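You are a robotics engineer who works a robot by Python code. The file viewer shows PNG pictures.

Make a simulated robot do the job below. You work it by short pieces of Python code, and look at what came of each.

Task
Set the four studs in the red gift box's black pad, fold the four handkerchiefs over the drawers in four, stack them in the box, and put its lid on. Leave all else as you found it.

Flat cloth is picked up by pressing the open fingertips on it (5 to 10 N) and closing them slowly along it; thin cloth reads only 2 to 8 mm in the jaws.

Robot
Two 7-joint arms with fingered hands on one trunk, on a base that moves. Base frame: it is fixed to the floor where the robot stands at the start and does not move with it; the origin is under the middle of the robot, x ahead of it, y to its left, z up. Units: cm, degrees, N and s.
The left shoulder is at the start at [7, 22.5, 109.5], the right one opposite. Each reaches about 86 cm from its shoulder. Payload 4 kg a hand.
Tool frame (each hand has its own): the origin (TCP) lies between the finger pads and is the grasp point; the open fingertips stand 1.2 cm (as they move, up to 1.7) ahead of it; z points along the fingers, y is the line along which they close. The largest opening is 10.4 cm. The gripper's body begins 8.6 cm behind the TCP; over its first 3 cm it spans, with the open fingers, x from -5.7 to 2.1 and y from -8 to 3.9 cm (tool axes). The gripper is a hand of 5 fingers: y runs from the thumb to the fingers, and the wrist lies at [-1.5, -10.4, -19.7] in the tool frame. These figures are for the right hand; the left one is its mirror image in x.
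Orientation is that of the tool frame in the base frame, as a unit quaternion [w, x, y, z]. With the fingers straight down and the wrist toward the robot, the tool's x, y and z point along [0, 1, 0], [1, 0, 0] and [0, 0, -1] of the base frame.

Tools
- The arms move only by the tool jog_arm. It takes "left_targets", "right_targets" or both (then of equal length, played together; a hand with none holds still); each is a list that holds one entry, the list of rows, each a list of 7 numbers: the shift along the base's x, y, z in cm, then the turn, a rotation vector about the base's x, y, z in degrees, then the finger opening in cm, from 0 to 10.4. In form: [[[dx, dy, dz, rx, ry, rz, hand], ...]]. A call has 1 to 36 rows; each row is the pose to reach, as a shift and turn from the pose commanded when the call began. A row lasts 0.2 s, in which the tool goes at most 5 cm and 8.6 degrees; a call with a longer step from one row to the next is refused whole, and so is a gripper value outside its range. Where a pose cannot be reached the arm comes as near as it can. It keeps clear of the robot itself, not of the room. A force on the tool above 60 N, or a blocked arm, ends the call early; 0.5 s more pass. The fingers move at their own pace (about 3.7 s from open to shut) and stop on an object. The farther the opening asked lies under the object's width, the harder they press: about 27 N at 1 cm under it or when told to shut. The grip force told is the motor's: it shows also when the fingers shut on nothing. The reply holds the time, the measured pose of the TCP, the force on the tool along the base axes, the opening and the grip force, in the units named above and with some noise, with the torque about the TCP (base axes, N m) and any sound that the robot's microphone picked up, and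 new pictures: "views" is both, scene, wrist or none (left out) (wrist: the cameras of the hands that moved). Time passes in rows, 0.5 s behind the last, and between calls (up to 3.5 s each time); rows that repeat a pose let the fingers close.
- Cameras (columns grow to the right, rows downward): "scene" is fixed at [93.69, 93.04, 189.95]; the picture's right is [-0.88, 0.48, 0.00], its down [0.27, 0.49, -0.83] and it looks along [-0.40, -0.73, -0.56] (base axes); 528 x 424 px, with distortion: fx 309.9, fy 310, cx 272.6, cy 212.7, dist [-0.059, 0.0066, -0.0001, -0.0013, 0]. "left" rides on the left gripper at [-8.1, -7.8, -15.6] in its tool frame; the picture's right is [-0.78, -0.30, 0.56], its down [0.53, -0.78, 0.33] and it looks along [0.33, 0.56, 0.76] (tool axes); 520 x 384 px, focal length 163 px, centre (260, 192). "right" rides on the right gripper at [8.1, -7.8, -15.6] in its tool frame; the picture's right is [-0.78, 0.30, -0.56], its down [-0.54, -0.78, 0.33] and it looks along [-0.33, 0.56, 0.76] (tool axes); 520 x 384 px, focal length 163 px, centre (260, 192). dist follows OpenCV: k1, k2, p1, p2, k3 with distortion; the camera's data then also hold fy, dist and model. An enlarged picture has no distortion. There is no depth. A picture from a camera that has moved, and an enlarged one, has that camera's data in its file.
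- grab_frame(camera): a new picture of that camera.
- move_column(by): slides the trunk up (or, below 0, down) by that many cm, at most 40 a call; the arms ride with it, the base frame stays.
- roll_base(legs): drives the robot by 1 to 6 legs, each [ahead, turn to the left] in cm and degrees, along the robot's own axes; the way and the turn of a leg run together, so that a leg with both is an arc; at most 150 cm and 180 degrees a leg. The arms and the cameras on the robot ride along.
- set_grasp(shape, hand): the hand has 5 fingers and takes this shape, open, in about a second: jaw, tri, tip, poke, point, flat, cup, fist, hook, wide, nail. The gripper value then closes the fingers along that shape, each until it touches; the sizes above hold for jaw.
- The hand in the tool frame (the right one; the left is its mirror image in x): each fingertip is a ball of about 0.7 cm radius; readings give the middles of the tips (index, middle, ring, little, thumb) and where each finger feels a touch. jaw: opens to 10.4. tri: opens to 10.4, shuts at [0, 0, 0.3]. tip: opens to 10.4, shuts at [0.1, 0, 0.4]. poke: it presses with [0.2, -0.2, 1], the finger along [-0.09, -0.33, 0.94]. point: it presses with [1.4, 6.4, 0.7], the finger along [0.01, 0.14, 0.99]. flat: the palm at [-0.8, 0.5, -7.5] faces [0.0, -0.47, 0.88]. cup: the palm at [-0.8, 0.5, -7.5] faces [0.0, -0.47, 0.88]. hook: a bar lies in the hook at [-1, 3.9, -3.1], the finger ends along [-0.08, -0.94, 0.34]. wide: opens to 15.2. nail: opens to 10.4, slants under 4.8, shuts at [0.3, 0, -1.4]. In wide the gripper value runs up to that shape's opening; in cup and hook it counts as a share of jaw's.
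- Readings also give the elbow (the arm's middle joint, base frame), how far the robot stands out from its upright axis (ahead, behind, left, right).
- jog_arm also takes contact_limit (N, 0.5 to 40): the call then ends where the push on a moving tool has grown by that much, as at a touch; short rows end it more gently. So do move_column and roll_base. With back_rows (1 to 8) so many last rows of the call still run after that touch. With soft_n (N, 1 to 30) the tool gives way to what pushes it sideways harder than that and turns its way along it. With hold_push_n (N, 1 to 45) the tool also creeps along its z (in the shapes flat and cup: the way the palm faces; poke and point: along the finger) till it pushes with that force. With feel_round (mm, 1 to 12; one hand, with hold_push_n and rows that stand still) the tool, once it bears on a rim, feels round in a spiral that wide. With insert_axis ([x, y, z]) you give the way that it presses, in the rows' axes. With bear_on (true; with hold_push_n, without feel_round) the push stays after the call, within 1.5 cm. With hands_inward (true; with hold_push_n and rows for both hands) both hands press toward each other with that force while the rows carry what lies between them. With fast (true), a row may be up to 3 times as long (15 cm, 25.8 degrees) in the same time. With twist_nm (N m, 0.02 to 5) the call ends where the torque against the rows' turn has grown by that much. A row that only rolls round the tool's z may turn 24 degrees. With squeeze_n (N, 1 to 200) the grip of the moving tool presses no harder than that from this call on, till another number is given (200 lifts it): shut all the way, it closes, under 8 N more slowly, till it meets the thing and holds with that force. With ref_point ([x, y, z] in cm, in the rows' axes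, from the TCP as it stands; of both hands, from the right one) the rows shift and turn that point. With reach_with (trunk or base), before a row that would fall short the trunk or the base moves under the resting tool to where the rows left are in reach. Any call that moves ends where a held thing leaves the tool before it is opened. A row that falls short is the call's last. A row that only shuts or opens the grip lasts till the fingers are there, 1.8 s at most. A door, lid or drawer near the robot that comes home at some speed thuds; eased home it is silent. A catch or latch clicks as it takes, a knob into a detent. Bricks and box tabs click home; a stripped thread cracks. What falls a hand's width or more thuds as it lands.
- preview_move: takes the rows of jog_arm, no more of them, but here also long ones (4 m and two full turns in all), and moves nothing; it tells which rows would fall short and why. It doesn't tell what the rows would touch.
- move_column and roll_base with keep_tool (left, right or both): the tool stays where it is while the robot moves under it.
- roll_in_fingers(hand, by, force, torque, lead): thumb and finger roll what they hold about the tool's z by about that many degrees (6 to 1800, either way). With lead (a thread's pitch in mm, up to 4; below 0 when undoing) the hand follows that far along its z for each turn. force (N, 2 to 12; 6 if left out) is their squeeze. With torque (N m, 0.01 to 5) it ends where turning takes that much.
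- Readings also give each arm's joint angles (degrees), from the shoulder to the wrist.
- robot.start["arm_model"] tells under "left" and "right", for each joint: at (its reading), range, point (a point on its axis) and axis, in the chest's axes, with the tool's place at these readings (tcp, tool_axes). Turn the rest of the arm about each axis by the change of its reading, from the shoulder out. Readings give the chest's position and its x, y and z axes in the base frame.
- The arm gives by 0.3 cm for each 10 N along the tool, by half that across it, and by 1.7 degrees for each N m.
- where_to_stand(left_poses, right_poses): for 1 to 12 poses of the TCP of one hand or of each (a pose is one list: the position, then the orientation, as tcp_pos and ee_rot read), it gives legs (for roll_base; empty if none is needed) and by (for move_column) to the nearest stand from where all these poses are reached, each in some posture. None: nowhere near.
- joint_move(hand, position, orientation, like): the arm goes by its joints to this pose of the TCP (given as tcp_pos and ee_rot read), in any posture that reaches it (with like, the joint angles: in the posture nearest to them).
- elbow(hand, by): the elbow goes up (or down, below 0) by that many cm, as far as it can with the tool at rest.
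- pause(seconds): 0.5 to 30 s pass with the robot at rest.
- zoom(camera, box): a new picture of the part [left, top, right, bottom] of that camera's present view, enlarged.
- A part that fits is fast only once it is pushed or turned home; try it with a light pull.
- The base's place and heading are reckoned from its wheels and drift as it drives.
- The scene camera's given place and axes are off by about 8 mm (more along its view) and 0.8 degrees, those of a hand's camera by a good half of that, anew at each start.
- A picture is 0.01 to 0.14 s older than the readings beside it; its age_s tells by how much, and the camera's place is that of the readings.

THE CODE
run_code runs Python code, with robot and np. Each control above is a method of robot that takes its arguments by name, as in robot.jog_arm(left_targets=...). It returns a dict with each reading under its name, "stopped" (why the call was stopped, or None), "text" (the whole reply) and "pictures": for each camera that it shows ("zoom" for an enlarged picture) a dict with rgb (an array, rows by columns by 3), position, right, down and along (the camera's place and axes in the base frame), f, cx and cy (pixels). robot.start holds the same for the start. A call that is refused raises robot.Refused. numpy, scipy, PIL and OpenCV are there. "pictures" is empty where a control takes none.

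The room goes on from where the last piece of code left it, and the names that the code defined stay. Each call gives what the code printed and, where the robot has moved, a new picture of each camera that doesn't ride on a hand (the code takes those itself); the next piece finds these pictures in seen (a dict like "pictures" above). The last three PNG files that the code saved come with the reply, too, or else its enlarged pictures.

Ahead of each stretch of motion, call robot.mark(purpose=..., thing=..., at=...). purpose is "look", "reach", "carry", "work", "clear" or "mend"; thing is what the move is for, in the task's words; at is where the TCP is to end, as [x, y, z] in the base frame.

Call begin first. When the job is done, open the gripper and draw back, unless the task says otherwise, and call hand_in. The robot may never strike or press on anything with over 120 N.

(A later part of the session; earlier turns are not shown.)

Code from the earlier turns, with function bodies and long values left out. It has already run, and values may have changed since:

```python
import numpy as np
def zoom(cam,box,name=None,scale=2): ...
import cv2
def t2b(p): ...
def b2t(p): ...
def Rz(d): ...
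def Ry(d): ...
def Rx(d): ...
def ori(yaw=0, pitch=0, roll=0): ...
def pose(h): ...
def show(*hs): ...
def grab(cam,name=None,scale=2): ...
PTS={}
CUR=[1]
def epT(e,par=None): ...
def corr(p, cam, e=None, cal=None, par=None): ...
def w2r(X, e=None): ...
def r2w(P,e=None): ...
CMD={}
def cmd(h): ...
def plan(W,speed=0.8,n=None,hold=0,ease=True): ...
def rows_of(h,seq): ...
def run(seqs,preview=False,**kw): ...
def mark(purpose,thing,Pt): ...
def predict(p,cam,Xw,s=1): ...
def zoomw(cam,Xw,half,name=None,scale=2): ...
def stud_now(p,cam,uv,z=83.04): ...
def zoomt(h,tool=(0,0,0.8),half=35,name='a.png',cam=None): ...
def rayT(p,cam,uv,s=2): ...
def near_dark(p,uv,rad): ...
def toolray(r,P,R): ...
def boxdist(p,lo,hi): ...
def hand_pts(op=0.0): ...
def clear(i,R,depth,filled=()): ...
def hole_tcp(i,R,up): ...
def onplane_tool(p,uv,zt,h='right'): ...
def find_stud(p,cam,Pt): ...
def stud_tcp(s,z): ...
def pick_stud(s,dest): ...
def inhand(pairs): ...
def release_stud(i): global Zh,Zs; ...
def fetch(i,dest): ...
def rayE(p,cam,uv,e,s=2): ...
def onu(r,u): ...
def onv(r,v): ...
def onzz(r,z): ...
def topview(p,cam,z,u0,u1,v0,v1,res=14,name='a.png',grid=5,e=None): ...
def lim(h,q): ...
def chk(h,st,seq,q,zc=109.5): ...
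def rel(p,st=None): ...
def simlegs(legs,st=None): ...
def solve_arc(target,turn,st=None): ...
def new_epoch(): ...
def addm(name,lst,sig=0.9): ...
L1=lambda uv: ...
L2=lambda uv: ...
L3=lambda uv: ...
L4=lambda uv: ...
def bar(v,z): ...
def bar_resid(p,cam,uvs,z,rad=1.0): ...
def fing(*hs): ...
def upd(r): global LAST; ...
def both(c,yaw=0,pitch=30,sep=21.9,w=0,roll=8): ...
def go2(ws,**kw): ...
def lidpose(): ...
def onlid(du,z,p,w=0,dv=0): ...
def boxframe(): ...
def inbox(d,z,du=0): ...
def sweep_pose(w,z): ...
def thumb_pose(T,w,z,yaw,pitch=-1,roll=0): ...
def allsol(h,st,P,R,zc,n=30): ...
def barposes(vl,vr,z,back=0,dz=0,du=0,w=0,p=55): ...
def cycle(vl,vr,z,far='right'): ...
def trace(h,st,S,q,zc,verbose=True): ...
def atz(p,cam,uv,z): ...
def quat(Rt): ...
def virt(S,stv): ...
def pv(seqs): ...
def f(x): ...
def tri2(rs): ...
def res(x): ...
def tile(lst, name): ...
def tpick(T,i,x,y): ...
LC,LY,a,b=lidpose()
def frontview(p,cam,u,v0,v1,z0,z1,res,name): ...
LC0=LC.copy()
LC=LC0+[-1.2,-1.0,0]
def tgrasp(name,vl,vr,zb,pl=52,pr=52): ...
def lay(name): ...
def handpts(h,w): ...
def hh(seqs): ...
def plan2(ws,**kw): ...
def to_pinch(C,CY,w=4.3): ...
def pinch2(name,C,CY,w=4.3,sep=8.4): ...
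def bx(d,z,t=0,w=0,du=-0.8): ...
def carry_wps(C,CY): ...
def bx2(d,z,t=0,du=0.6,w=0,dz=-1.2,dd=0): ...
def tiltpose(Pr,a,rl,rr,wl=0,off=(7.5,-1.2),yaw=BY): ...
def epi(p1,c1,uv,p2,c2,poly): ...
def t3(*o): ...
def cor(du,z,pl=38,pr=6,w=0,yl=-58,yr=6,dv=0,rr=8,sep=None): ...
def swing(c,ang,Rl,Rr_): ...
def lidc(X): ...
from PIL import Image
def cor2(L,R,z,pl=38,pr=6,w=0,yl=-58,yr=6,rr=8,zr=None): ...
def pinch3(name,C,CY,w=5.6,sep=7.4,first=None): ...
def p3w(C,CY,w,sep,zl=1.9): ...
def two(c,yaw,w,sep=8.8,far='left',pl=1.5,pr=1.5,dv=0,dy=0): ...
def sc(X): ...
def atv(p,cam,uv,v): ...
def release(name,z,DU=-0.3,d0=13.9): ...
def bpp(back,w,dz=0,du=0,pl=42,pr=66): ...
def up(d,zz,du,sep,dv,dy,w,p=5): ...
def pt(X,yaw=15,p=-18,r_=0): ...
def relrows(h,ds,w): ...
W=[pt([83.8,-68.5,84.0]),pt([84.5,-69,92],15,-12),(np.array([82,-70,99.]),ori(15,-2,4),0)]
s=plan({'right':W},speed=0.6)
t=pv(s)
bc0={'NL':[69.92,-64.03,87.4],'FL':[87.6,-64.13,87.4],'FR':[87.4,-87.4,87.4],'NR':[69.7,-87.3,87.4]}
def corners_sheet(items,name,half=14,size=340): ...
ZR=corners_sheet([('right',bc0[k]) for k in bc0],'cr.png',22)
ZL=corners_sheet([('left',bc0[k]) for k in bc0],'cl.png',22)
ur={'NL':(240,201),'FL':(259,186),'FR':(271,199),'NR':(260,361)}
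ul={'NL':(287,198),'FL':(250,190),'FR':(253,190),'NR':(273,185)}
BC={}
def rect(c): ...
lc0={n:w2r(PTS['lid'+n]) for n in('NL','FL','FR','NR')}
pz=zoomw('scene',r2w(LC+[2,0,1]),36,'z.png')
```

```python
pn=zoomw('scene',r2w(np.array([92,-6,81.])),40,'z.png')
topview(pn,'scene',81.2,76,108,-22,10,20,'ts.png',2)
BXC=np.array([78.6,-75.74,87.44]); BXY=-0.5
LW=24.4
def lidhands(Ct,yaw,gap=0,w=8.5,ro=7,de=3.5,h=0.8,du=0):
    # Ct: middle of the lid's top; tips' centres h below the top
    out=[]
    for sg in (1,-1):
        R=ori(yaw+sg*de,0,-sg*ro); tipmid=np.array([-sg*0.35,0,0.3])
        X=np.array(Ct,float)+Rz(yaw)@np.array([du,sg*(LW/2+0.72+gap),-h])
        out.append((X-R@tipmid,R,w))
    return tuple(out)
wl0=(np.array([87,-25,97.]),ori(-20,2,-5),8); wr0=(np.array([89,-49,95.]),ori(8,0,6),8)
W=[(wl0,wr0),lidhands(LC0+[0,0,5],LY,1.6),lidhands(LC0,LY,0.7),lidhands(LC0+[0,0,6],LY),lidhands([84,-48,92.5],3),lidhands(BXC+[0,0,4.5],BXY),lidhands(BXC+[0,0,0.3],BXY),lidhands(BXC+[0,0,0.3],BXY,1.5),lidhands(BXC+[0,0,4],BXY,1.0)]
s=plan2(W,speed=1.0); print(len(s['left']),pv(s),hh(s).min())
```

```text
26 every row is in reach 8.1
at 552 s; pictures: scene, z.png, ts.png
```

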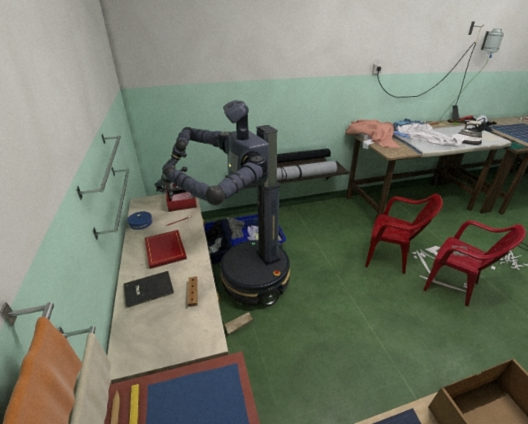

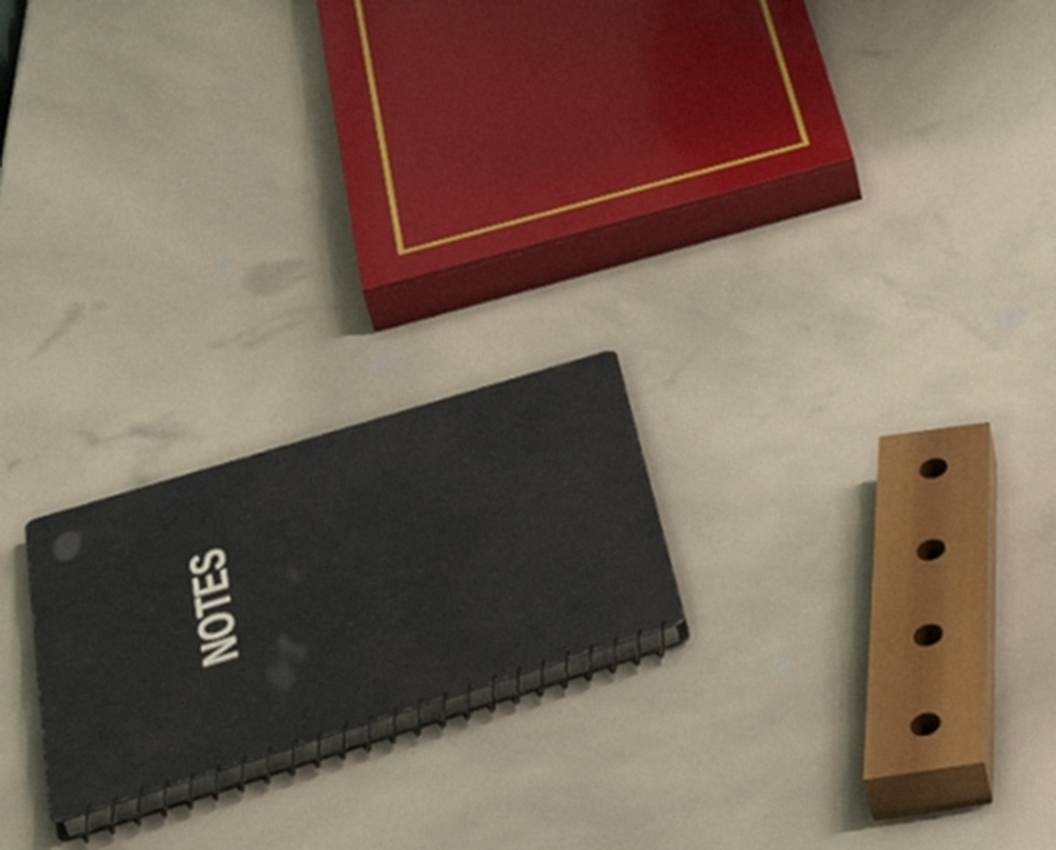

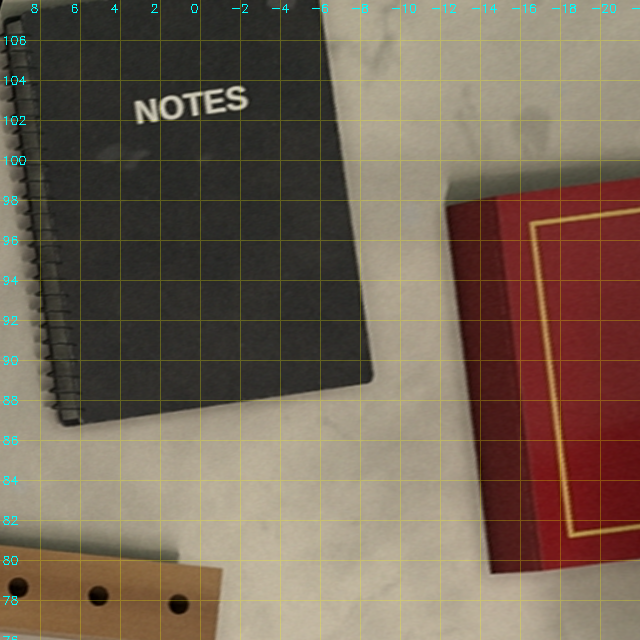

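```python
mark('reach','lid',lidhands(LC0,LY,0.8)[1][0])
r=upd(robot.set_grasp(shape='tri',hand='right')); CMD.clear()
W=[(wl0,wr0),lidhands(LC0+[0,0,5],LY,1.4),lidhands(LC0+[0,0,0.05],LY,0.8)]
s=plan2(W,speed=0.7); t=pv(s); print(t,hh(s).min()); assert t.startswith('every')
r=run(s); show('left','right')
for h in ('left','right'):
    P,R=pose(h); f=np.array(r[h+'_fingertips']); print(h,f[[0,1,4]].tolist(),np.round((f@R.T+P-LC0)@Rz(LY),2)[[0,1,4]].tolist())
a=grab('right','a.png',2); b=grab('left','b.png',2)
pz=zoomw('scene',r2w(LC+[2,0,1]),36,'z.png')
```

```text
every row is in reach 9.1
t 557.5 stopped None stand [ 32.9  -60.82  12.6 ] chest z 116.04
  left [ 88.55 -12.76  81.69] ypr [10.2 -0.1 -7.2] w 8.51 grip 0.0 F [-0.85  0.13 -0.9 ] q [72.3, 56.3, -89.8, 77.5, 72.9, -37.2, 28.5]
  right [ 92.03 -40.75  81.66] ypr [ 3.6 -0.1  7.1] w 8.66 grip 0.2 F [-0.87  0.22 -0.7 ] q [72.6, 4.7, -92.0, 72.8, 37.2, -70.8, 89.9]
left [[-0.82, 4.91, 0.39], [0.89, 4.95, 0.39], [-0.01, -4.98, 0.29]] [[4.89, 13.52, -0.81], [4.84, 15.21, -1.03], [-5.03, 13.78, -0.79]]
right [[0.8, 4.91, 0.37], [-0.98, 4.85, 0.34], [-0.05, -5.03, 0.3]] [[4.91, -13.56, -0.83], [4.75, -15.33, -1.01], [-5.06, -13.81, -0.84]]
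at 558 s; pictures: scene, a.png, b.png, z.png
```

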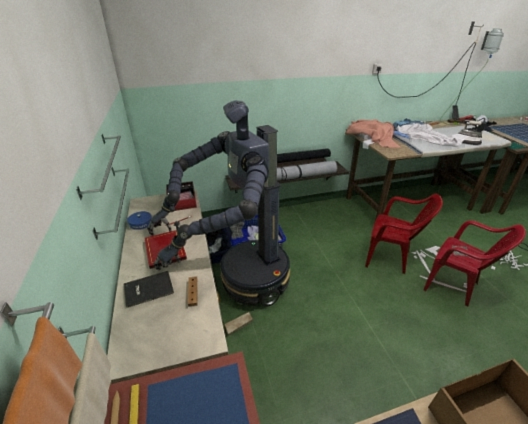

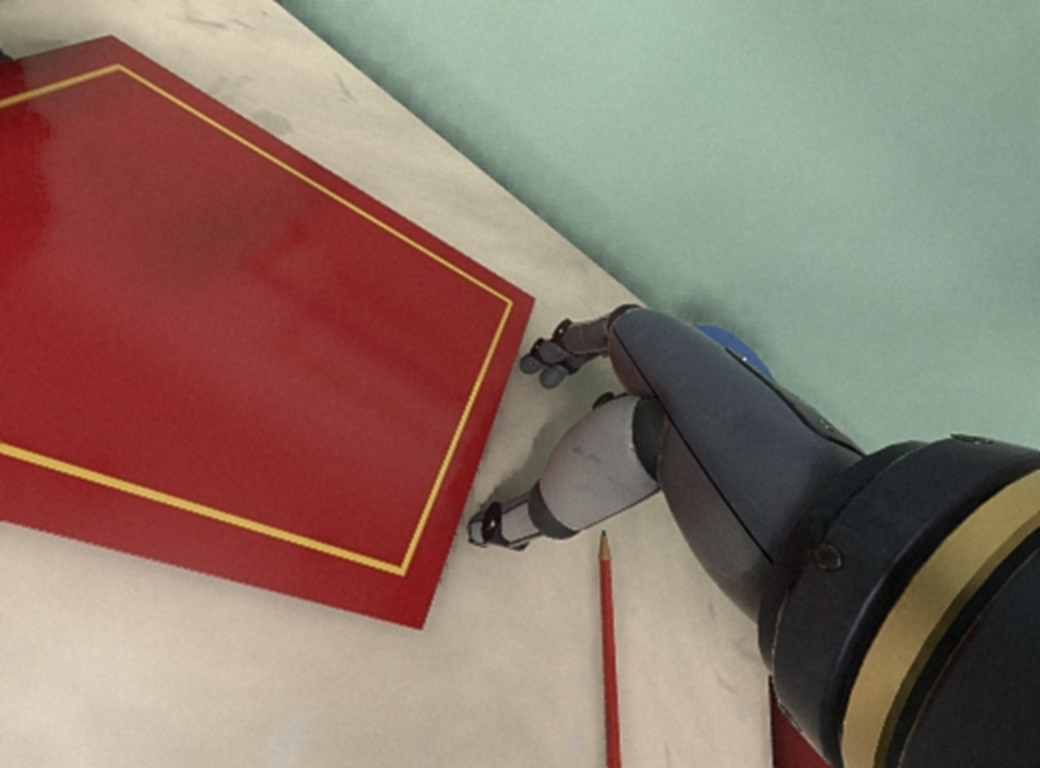

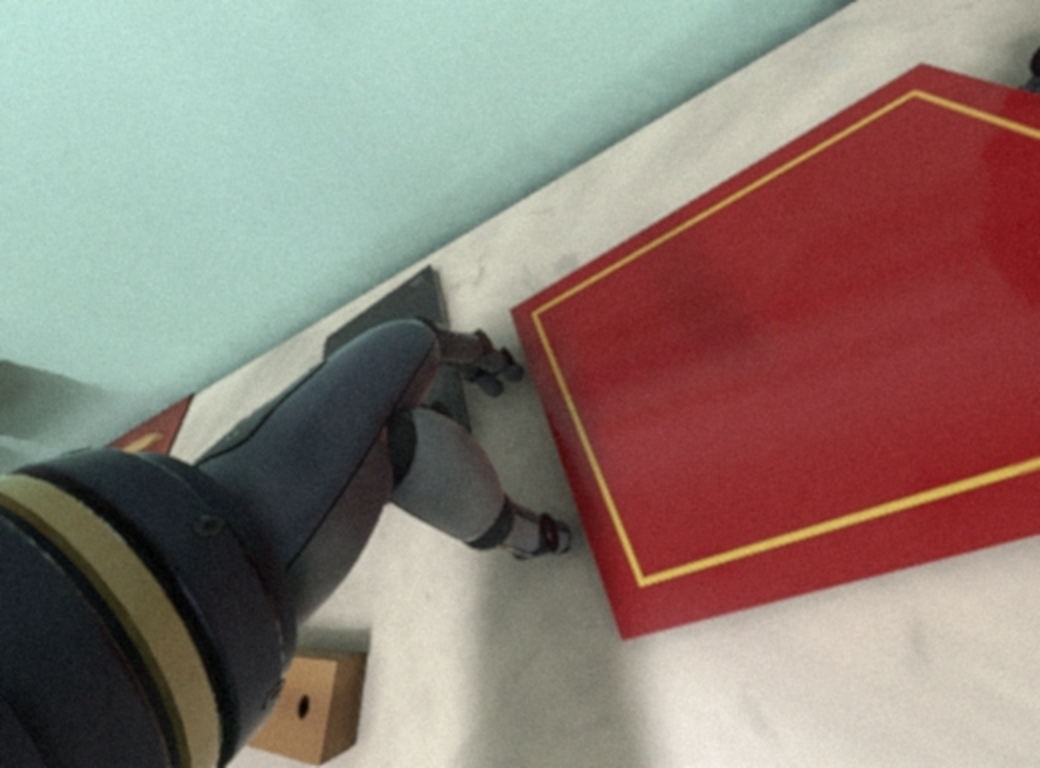

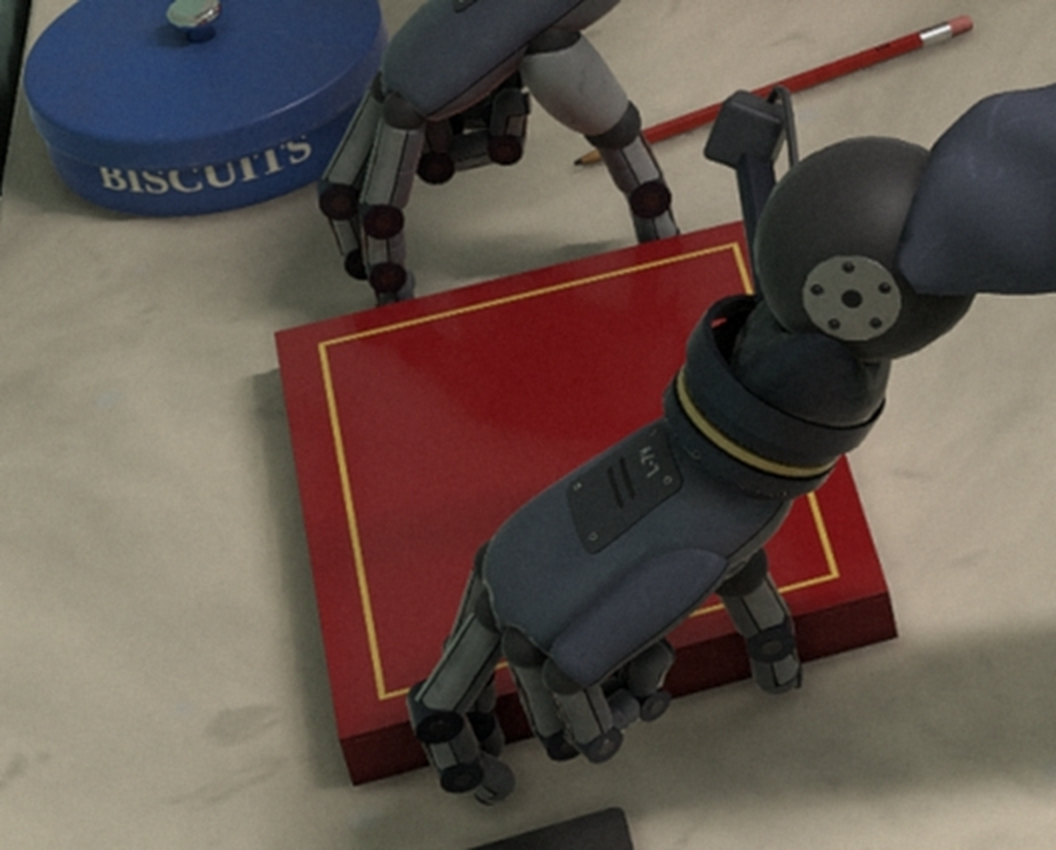

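```python
mark('reach','lid',lidhands(LC0,LY,0)[1][0])
r=go2([lidhands(LC0+[0,0,0.0],LY,0.25,de=4.2)],n=2); 
def refp(): return [float(x) for x in t2b((pose('left')[0]-pose('right')[0])/2)]
still=[[0,0,0,0,0,0,8.5]]*4
r=upd(robot.jog_arm(left_targets=[still],right_targets=[still],hold_push_n=7,hands_inward=True,ref_point=refp())); show('left','right'); print(r['text'][:400])
CMD.clear()
for h in ('left','right'):
    P,R=pose(h); f=np.array(r[h+'_fingertips']); print(h,f[[0,1,4]].tolist(),np.round((f@R.T+P-LC0)@Rz(LY),2)[[0,1,4]].tolist())
print([l for l in r['text'].split('\n') if 'touch' in l or 'sound' in l or 'hand' in l])
a=grab('right','a.png',2); b=grab('left','b.png',2)
```

```text
t 559.9 stopped None stand [ 32.9  -60.82  12.6 ] chest z 116.04
  left [ 88.65 -13.69  81.61] ypr [11.5 -0.1 -7. ] w 8.36 grip 0.1 F [-0.57  6.01  1.3 ] q [72.2, 55.8, -89.8, 79.1, 68.8, -38.1, 33.9]
  right [ 92.02 -39.72  81.56] ypr [ 2.6 -0.   7.1] w 8.32 grip 0.1 F [-0.13 -5.14  0.1 ] q [72.2, 2.5, -91.7, 70.2, 36.8, -71.2, 90.4]
clock: 559.9
left_tcp_pos: [83.81, -31.97, 81.61]
left_ee_rot: [0.042, 0.709, 0.702, -0.044]
left_ft_force: [0.7, 6.0, 1.3]
left_mean force: [0.64, 3.81, 1.04]
left_ft_torque: [-0.13, 0.17, 0.1]
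left_width: 8.36
left_finger_force: 0.1
left_shape: tri
left_fingertips: [[-0.84, 4.91, 0.42], [0.89, 4.95, 0.39], [2.49, -0.69, -5.51], [3.62, -0.74, -6.23], [0.07, -5.02, 0.28]]
left_touch: [[-1.27, 4.88
left [[-0.84, 4.91, 0.42], [0.89, 4.95, 0.39], [0.07, -5.02, 0.28]] [[4.89, 12.67, -0.92], [4.79, 14.39, -1.1], [-5.08, 12.81, -0.87]]
right [[0.8, 4.91, 0.37], [-0.98, 4.85, 0.34], [-0.1, -4.99, 0.25]] [[5.04, -12.62, -0.92], [4.85, -14.38, -1.11], [-4.9, -12.76, -0.9]]
['left_touch: [[-1.27, 4.88, 0.17], -, -, -, [-0.59, -4.99, 0.22]]', 'right_touch: [[1.41, 4.91, 0.29], -, -, -, [0.47, -5.03, 0.17]]']
at 560 s; pictures: scene, a.png, b.png
```

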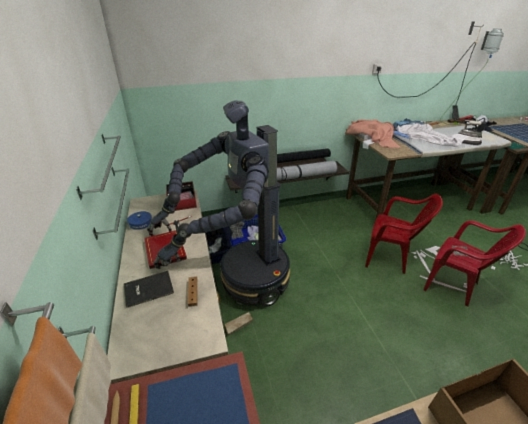

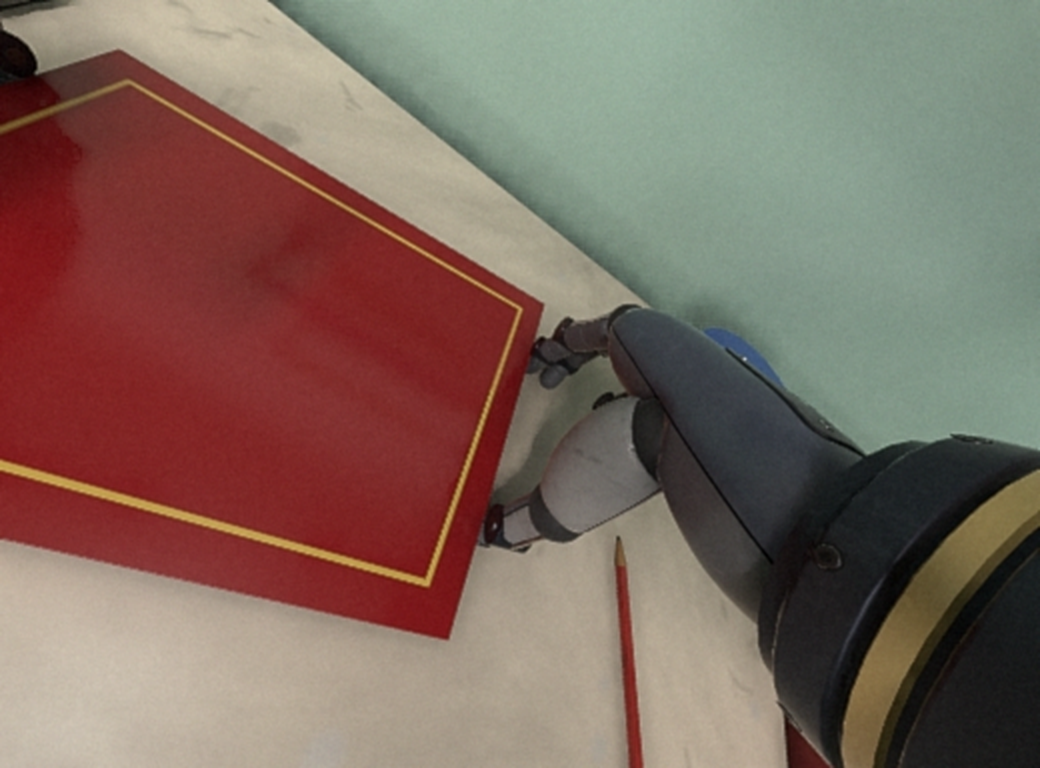

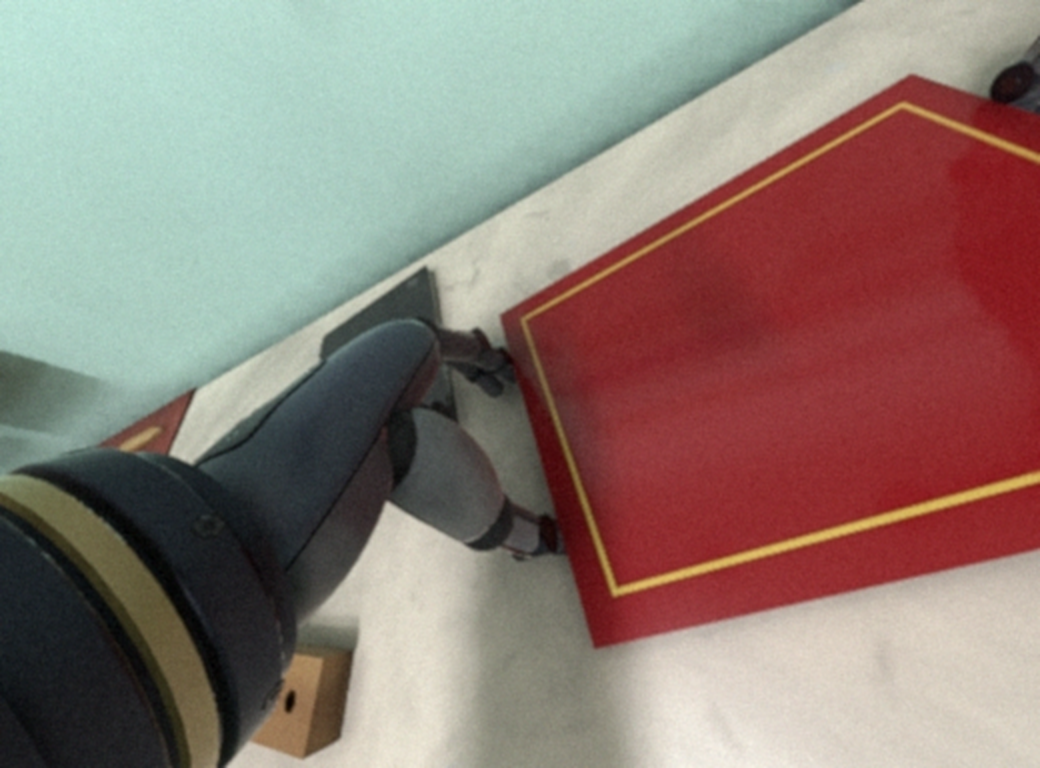

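```python
from scipy.optimize import least_squares
def goldrays(p,cam):
    im=np.array(p['rgb'],float); R_,G_,B_=im[...,0],im[...,1],im[...,2]
    red=((R_>1.9*G_)&(R_>50)).astype(np.uint8); near=cv2.morphologyEx(red,cv2.MORPH_CLOSE,np.ones((11,11),np.uint8))
    near=cv2.erode(near,np.ones((3,3),np.uint8))
    sc_=G_-B_; m=(near>0)&(sc_>22)
    ys,xs=np.nonzero(m); q=corr(p,cam,CUR[0])
    D=np.array(q['along'])+np.outer((xs+.5-q['cx'])/q['f'],q['right'])+np.outer((ys+.5-q['cy'])/q['f'],q['down'])
    o,_=rayT(p,cam,(0,0)); Re,te=epT(CUR[0]); M=np.array([b2t(Re.T@e) for e in np.eye(3)]).T
    return o,D@M.T,sc_[m]
def lidfit(pics,C0,Y0,dims=None):
    G=[goldrays(p,c) for p,c in pics]
    def res(x):
        Rl=Rz(x[3])@Ry(x[4])@Rx(x[5]); a_,b_=dims if dims is not None else x[6:8]; out=[]
        for o,D,wt in G:
            ol=Rl.T@(o-x[:3]); Dl=D@Rl; t=-ol[2]/Dl[:,2]; X=ol[:2]+Dl[:,:2]*t[:,None]
            e=np.maximum(np.abs(X[:,0])-a_,np.abs(X[:,1])-b_); out.append(e*np.sqrt(wt/60))
        return np.concatenate(out)
    x0=np.r_[C0,Y0,0,0,[] if dims is not None else [7.9,10.7]]
    s_=least_squares(res,x0,loss='soft_l1',f_scale=0.15); return np.round(s_.x,2),round(float(np.std(s_.fun)),3),[len(g[1]) for g in G]
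print(lidfit([(a,'right'),(b,'left')],LC0,LY))
print('FL',t3((a,'right',(119,49)),(b,'left',(500,315))),'FR',t3((a,'right',(544,304)),(b,'left',(913,73))))
print('NR',np.round(atz(a,'right',(450,640),82.21),2),'NL',np.round(atz(b,'left',(594,649),82.21),2))
```

```text
(array([ 90.3 , -26.71,  82.29,   7.4 ,  -0.25,  -0.18,   7.81,  10.63]), 0.101, [2846, 3244])
FL (array([ 98.09, -13.47,  82.21]), [0.0, 0.0]) FR (array([101.  , -37.49,  82.4 ]), [0.04, 0.04])
NR [ 82.59 -40.02  82.21] NL [ 79.39 -15.84  82.21]
at 560 s; pictures: none, as the robot has not moved
```

```python
LF0=lidfit([(a,'right'),(b,'left')],LC0,LY)[0]; GD=tuple(LF0[6:8])
Lc=np.array([90.3,-26.72,82.21]); Ly=7.2
def carry_rows(Lc,Ly,wps,speed=0.6,n=None):
    keep=dict(CMD); CMD['left']=(np.array(Lc,float),Rz(Ly),8.5)
    s=plan({'left':[(np.array(p,float),Rz(y),8.5) for p,y in wps]},speed=speed,n=n)['left']
    rows=rows_of('left',s); CMD.clear(); CMD.update(keep); return rows
rows=carry_rows(Lc,Ly,[(Lc+[0,0,3],Ly),((88.8,-32,90.3),6.2),((84.5,-48,92.6),3.2),((79.6,-68,92.6),0.2),((78.6,-75.74,91.2),BXY)],speed=0.5)
ref=[float(x) for x in t2b(Lc-pose('right')[0])]
print(len(rows),np.round(ref,2),np.round(rows[-1],2))
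try: t=robot.preview_move(left_targets=[rows],right_targets=[rows],ref_point=ref)['text']
except Exception as e: t=str(e)
print(t[:300])
```

```text
25 [ 1.04 13.08  0.65] [-21.72 -45.48   8.99   0.     0.    -7.7    8.5 ]
every row is in reach
left fingertips at the last pose, as now bent (base frame): [[68.5, -79.6, 90.4], [68.7, -77.9, 90.2], [63.5, -74.8, 95.8], [63.6, -73.6, 96.4], [58.8, -77.2, 90.4]]
right fingertips at the last pose, as now bent (base frame): [[63.0, -103.7, 90.4], [62.5, -105.3, 90.1], [56.5,
at 560 s; pictures: scene
```

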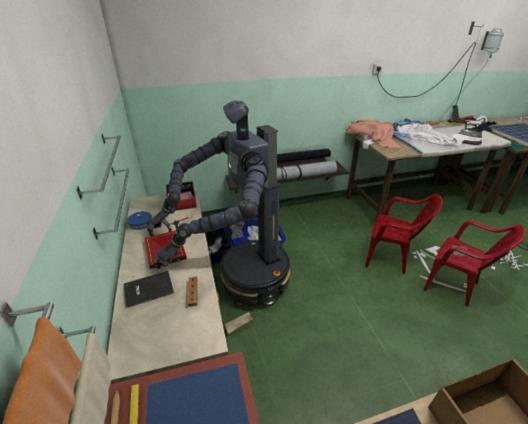

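```python
mark('carry','lid',lidhands(BXC+[0,0,0.3],BXY)[1][0])
def lidgo(Lc,Ly,wps,F=9,**kw):
    rows=carry_rows(Lc,Ly,wps,speed=kw.pop('speed',0.5),n=kw.pop('n',None)); ref=[float(x) for x in t2b(np.array(Lc)-pose('right')[0])]
    r=upd(robot.jog_arm(left_targets=[rows],right_targets=[rows],hold_push_n=F,hands_inward=True,ref_point=ref,**kw)); show('left','right'); CMD.clear()
    print([l for l in r['text'].split('\n') if 'touch' in l or 'sound' in l or 'heard' in l]); return r
def lidnow(C0,Y0):
    global a,b
    a=grab('right','a.png',2); b=grab('left','b.png',2); f=lidfit([(a,'right'),(b,'left')],C0,Y0,GD); print('lid',f); return f[0]
r=lidgo(Lc,Ly,[(Lc+[0,0,3],Ly)],n=5)
f=lidnow(Lc+[0,0,3],Ly)
if not r['stopped'] and abs(f[2]-85.3)<0.5 and max(abs(f[4]),abs(f[5]))<2:
    L1=Lc+[0,0,3]
    r=lidgo(L1,Ly,[((88.8,-32,90.3),6.2),((84.5,-48,92.6),3.2),((79.6,-68,92.6),0.2),((78.6,-75.74,91.2),BXY)])
    f=lidnow([78.6,-75.74,91.2],BXY)
pz=zoomw('scene',r2w(BXC),36,'z.png')
```

```text
t 561.2 stopped None stand [ 32.9  -60.82  12.6 ] chest z 116.04
  left [ 88.68 -13.72  84.6 ] ypr [11.7 -0.1 -6.9] w 8.4 grip 0.0 F [-2.12  9.88  0.7 ] q [74.6, 57.2, -88.4, 81.6, 69.4, -42.0, 34.0]
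  right [ 92.05 -39.67  84.43] ypr [2.4 0.1 6.9] w 8.51 grip 0.0 F [ 0.78 -9.85 -2.2 ] q [74.3, 2.9, -89.7, 72.3, 38.4, -74.4, 89.2]
['left_touch: [[-1.28, 4.86, 0.17], -, -, -, [-0.62, -5.05, 0.22]]', 'right_touch: [[1.43, 4.95, 0.21], -, -, -, [0.52, -5.09, 0.11]]']
lid (array([ 90.31, -26.71,  85.11,   7.38,  -1.03,   0.2 ]), 0.099, [2915, 3170])
t 566.5 stopped None stand [ 32.9  -60.82  12.6 ] chest z 116.04
  left [ 78.6  -64.06  90.66] ypr [ 3.6 -0.  -7.1] w 8.4 grip 0.1 F [-0.27 -0.67  0.2 ] q [73.7, 4.7, -86.7, 108.4, 37.7, -91.9, 92.9]
  right [ 78.48 -87.49  90.61] ypr [-4.7  0.2  7.2] w 8.7 grip 0.0 F [-0.45  1.13 -1.  ] q [62.6, 99.1, -80.0, 140.7, 43.9, -55.7, 77.9]
[]
lid (array([ 79.  , -70.54, 106.69,  -0.46,   1.38,   2.99]), 0.0, [39, 181])
at 567 s; pictures: scene, a.png, b.png, z.png
```

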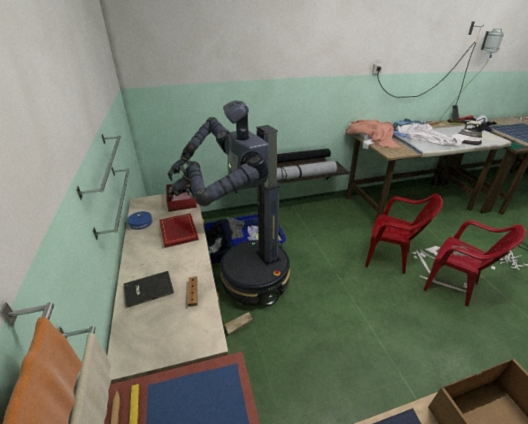

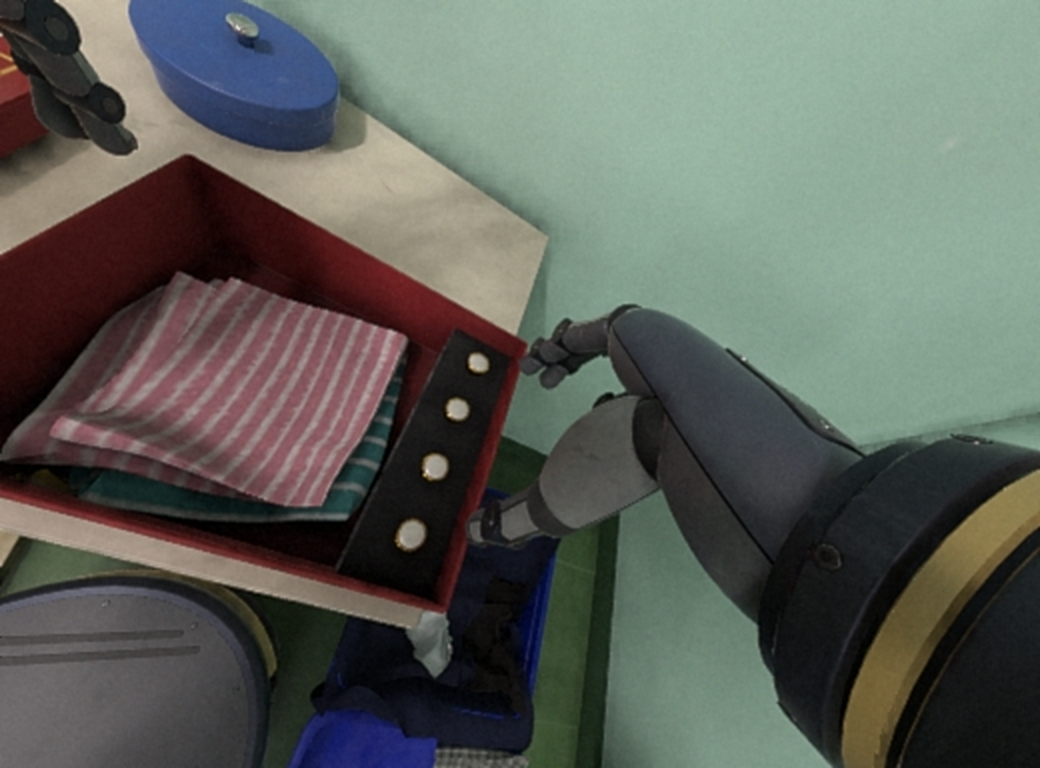

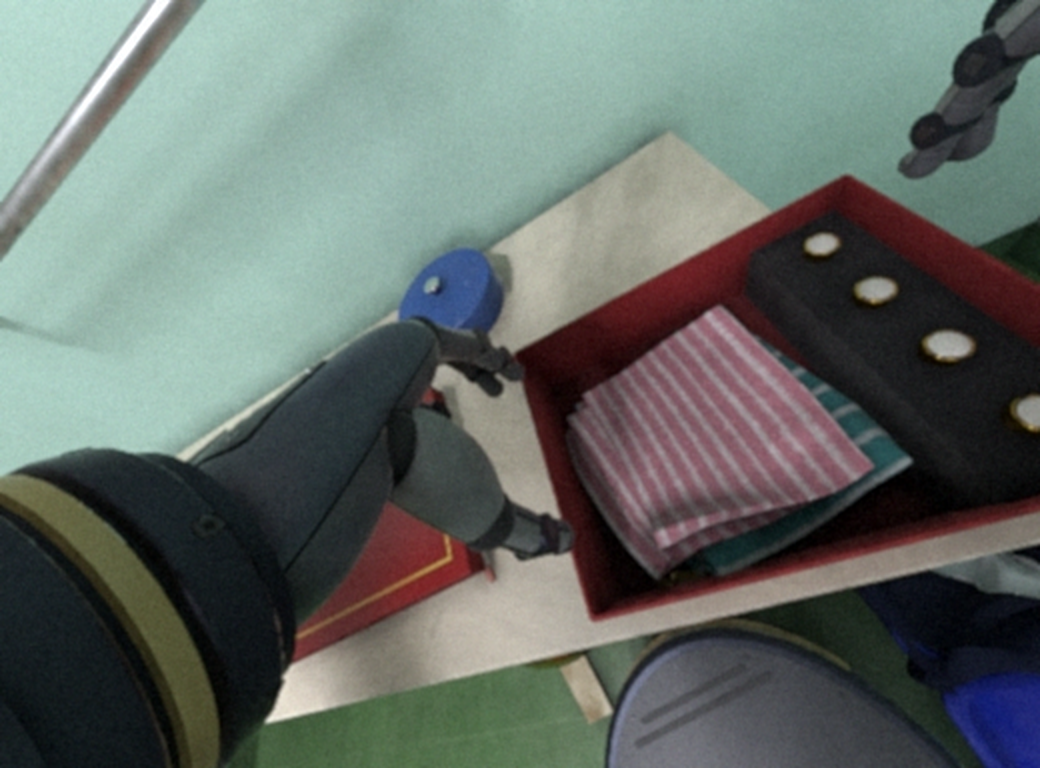

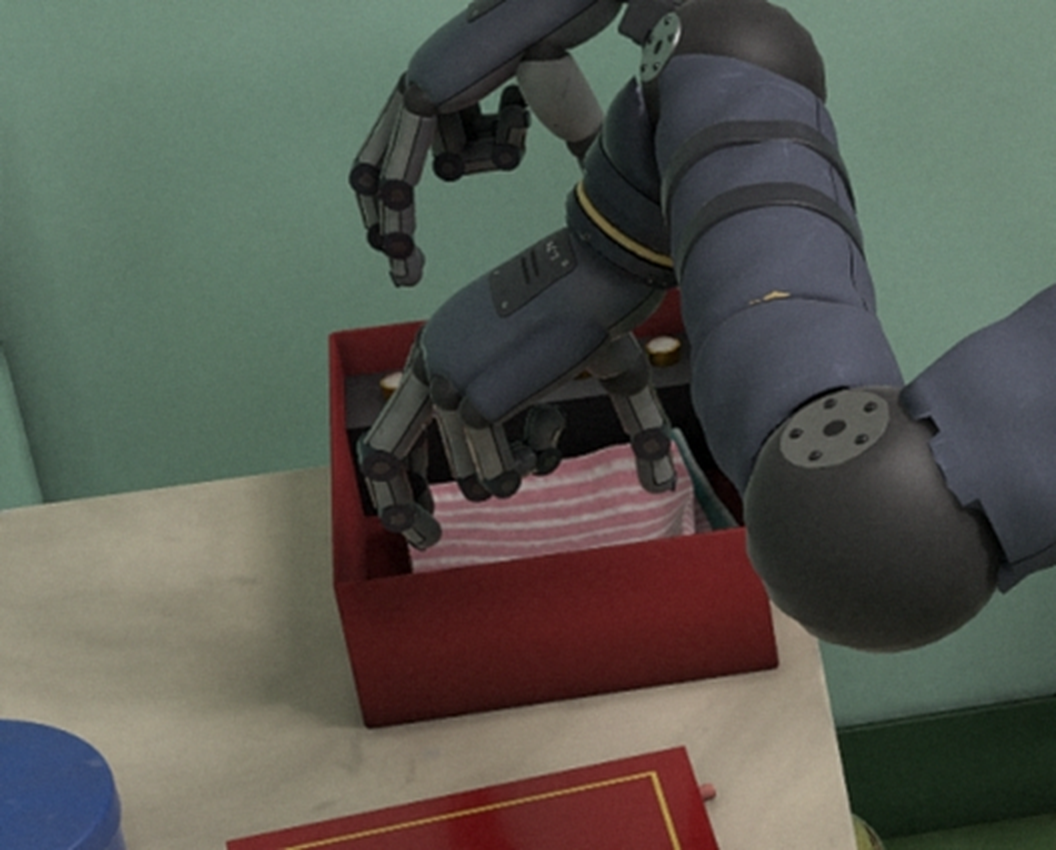

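```python
print(r['text'][:200]); print([l for l in r['text'].split('\n') if not any(k in l for k in ('left_','right_'))])
pz=zoomw('scene',r2w(np.array([85,-42,82.])),36,'z.png')
topview(pz,'scene',82.3,66,106,-62,-20,18,'ts.png',2)
zb=zoom('left',[110,180,290,340],'zb.png',2)
```

```text
clock: 566.5
left_tcp_pos: [63.43, -79.11, 90.66]
left_ee_rot: [0.04, 0.756, 0.652, -0.047]
left_ft_force: [-0.4, -0.6, 0.2]
left_ft_torque: [0.12, 0.07, 0.13]
left_width: 8.4
left_finger_force: 0.1
l
['clock: 566.5', "left joints allow a turn about the tool's z of: [240.0, -90.0]", "right joints allow a turn about the tool's z of: [100.0, -30.0]", 'trunk travel left (down, up): [-65.6, 28.4]', 'robot x, y, heading: [19.42, -66.37, 0.5]', 'stands out: [51.0, 27.0, 31.0, 62.0]', 'chest position: [19.56, -66.62, 116.04]', 'chest axes: [[1.0, 0.0063, -0.0002], [-0.0063, 1.0, 0.0002], [0.0002, -0.0002, 1.0]]']
at 567 s; pictures: z.png, ts.png, zb.png
```

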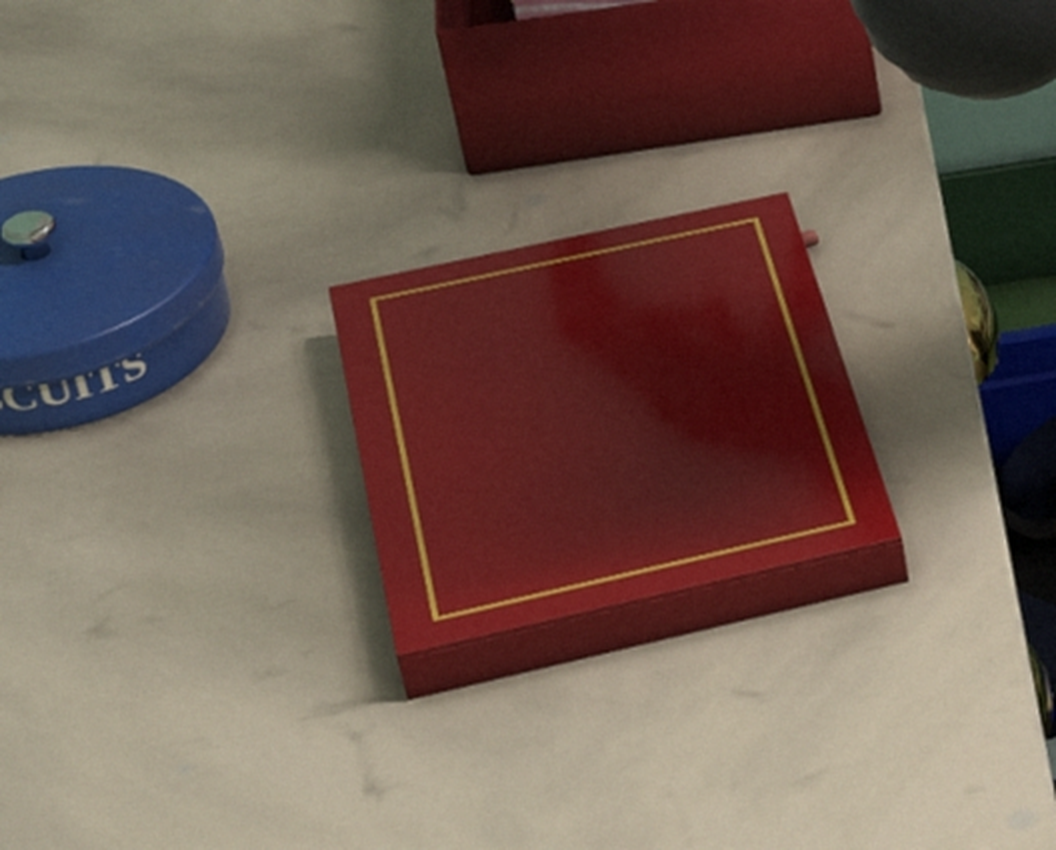

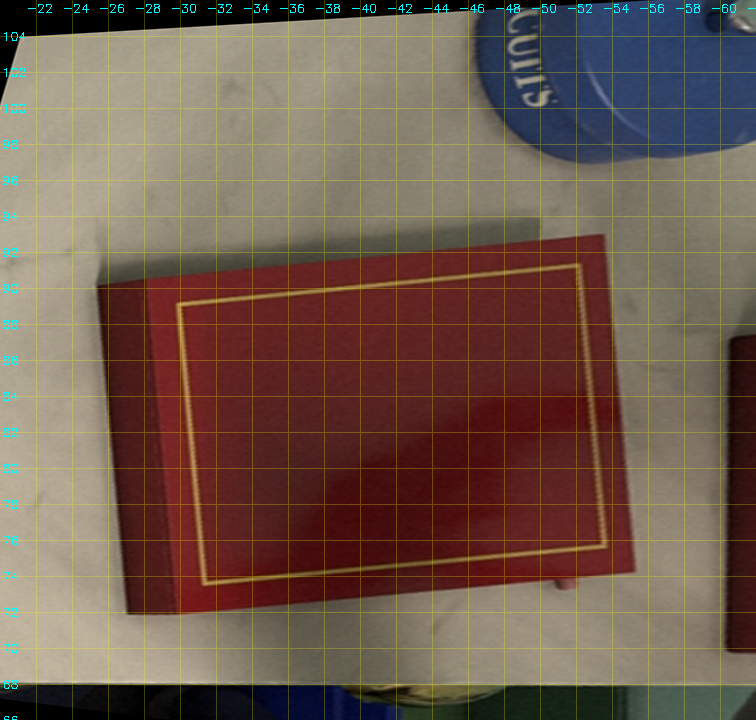

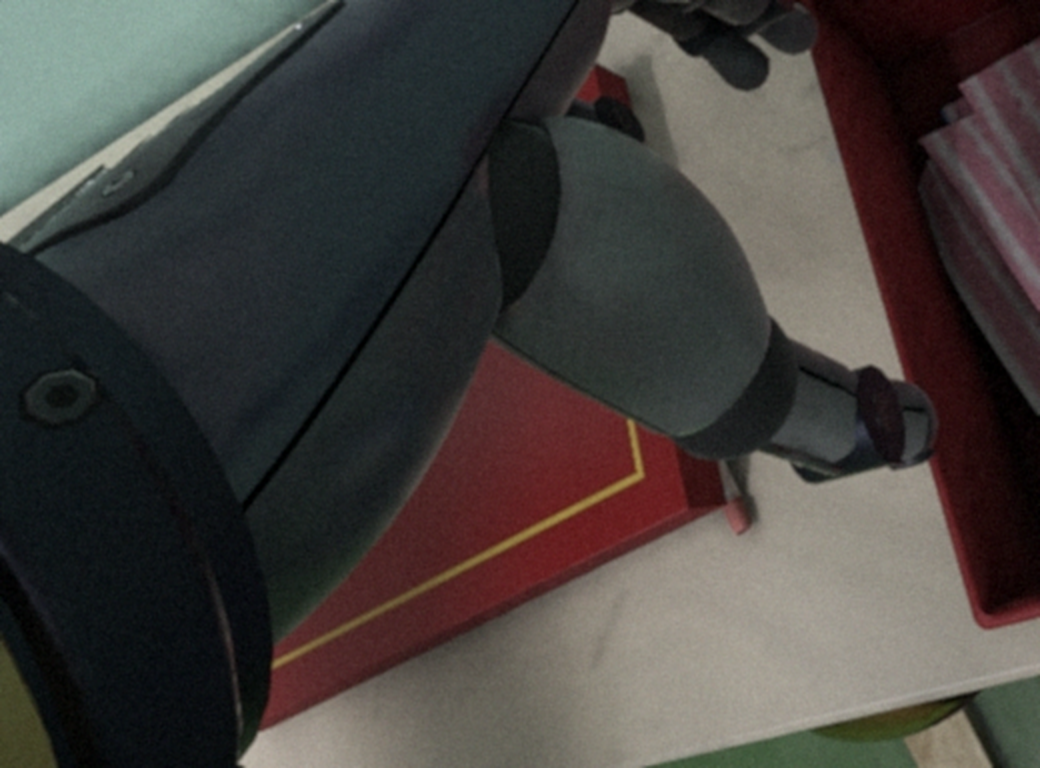

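```python
for n,uv,z in (('NL',(902,539),82.22),('FL',(398,654),82.22),('FR',(330,289),82.9),('NR',(787,193),82.9)): lc0[n]=atz(pz,'scene',uv,z)+[0.15,0.1,0]; print(n,np.round(lc0[n],2))
L2,Y2,_,_,_=rect(lc0); print(rect(lc0))
CMD.clear()
W=[lidhands([79.2,-68,92.6],0.5,0.6,de=4.2),lidhands([82,-47,91.5],4,1.3,de=4.2),lidhands(L2+[0,0,3.2],Y2,1.1,de=4.2)]
s=plan2(W,speed=0.7); t=pv(s); print(t); assert t.startswith('every')
mark('mend','lid',lidhands(L2,Y2)[1][0])
r=run(s); show('left','right')
f=lidnow(L2,Y2)
```

```text
NL [ 72.   -29.77  82.22]
FL [ 90.62 -28.22  82.22]
FR [ 92.98 -52.43  82.9 ]
NR [ 74.36 -54.22  82.9 ]
(array([ 82.49, -41.16,  82.56]), np.float64(5.53), np.float64(5.13), np.float64(24.45), np.float64(18.69))
every row is in reach
t 569.8 stopped None stand [ 32.9  -60.82  12.6 ] chest z 116.14
  left [ 81.11 -26.85  85.26] ypr [ 9.4 -0.2 -7.1] w 8.4 grip 0.1 F [-0.41  0.01  0.6 ] q [67.2, 60.7, -83.0, 112.0, 46.8, -55.0, 61.7]
  right [ 83.85 -55.43  85.24] ypr [ 1.  -0.   6.8] w 8.51 grip 0.1 F [-0.73 -0.87  0.3 ] q [65.7, 30.8, -84.4, 114.7, 30.8, -88.6, 95.9]
lid (array([ 82.43, -41.17,  82.75,   5.49,   0.52,  -1.98]), 0.11, [2556, 2806])
at 570 s; pictures: scene, a.png, b.png
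```

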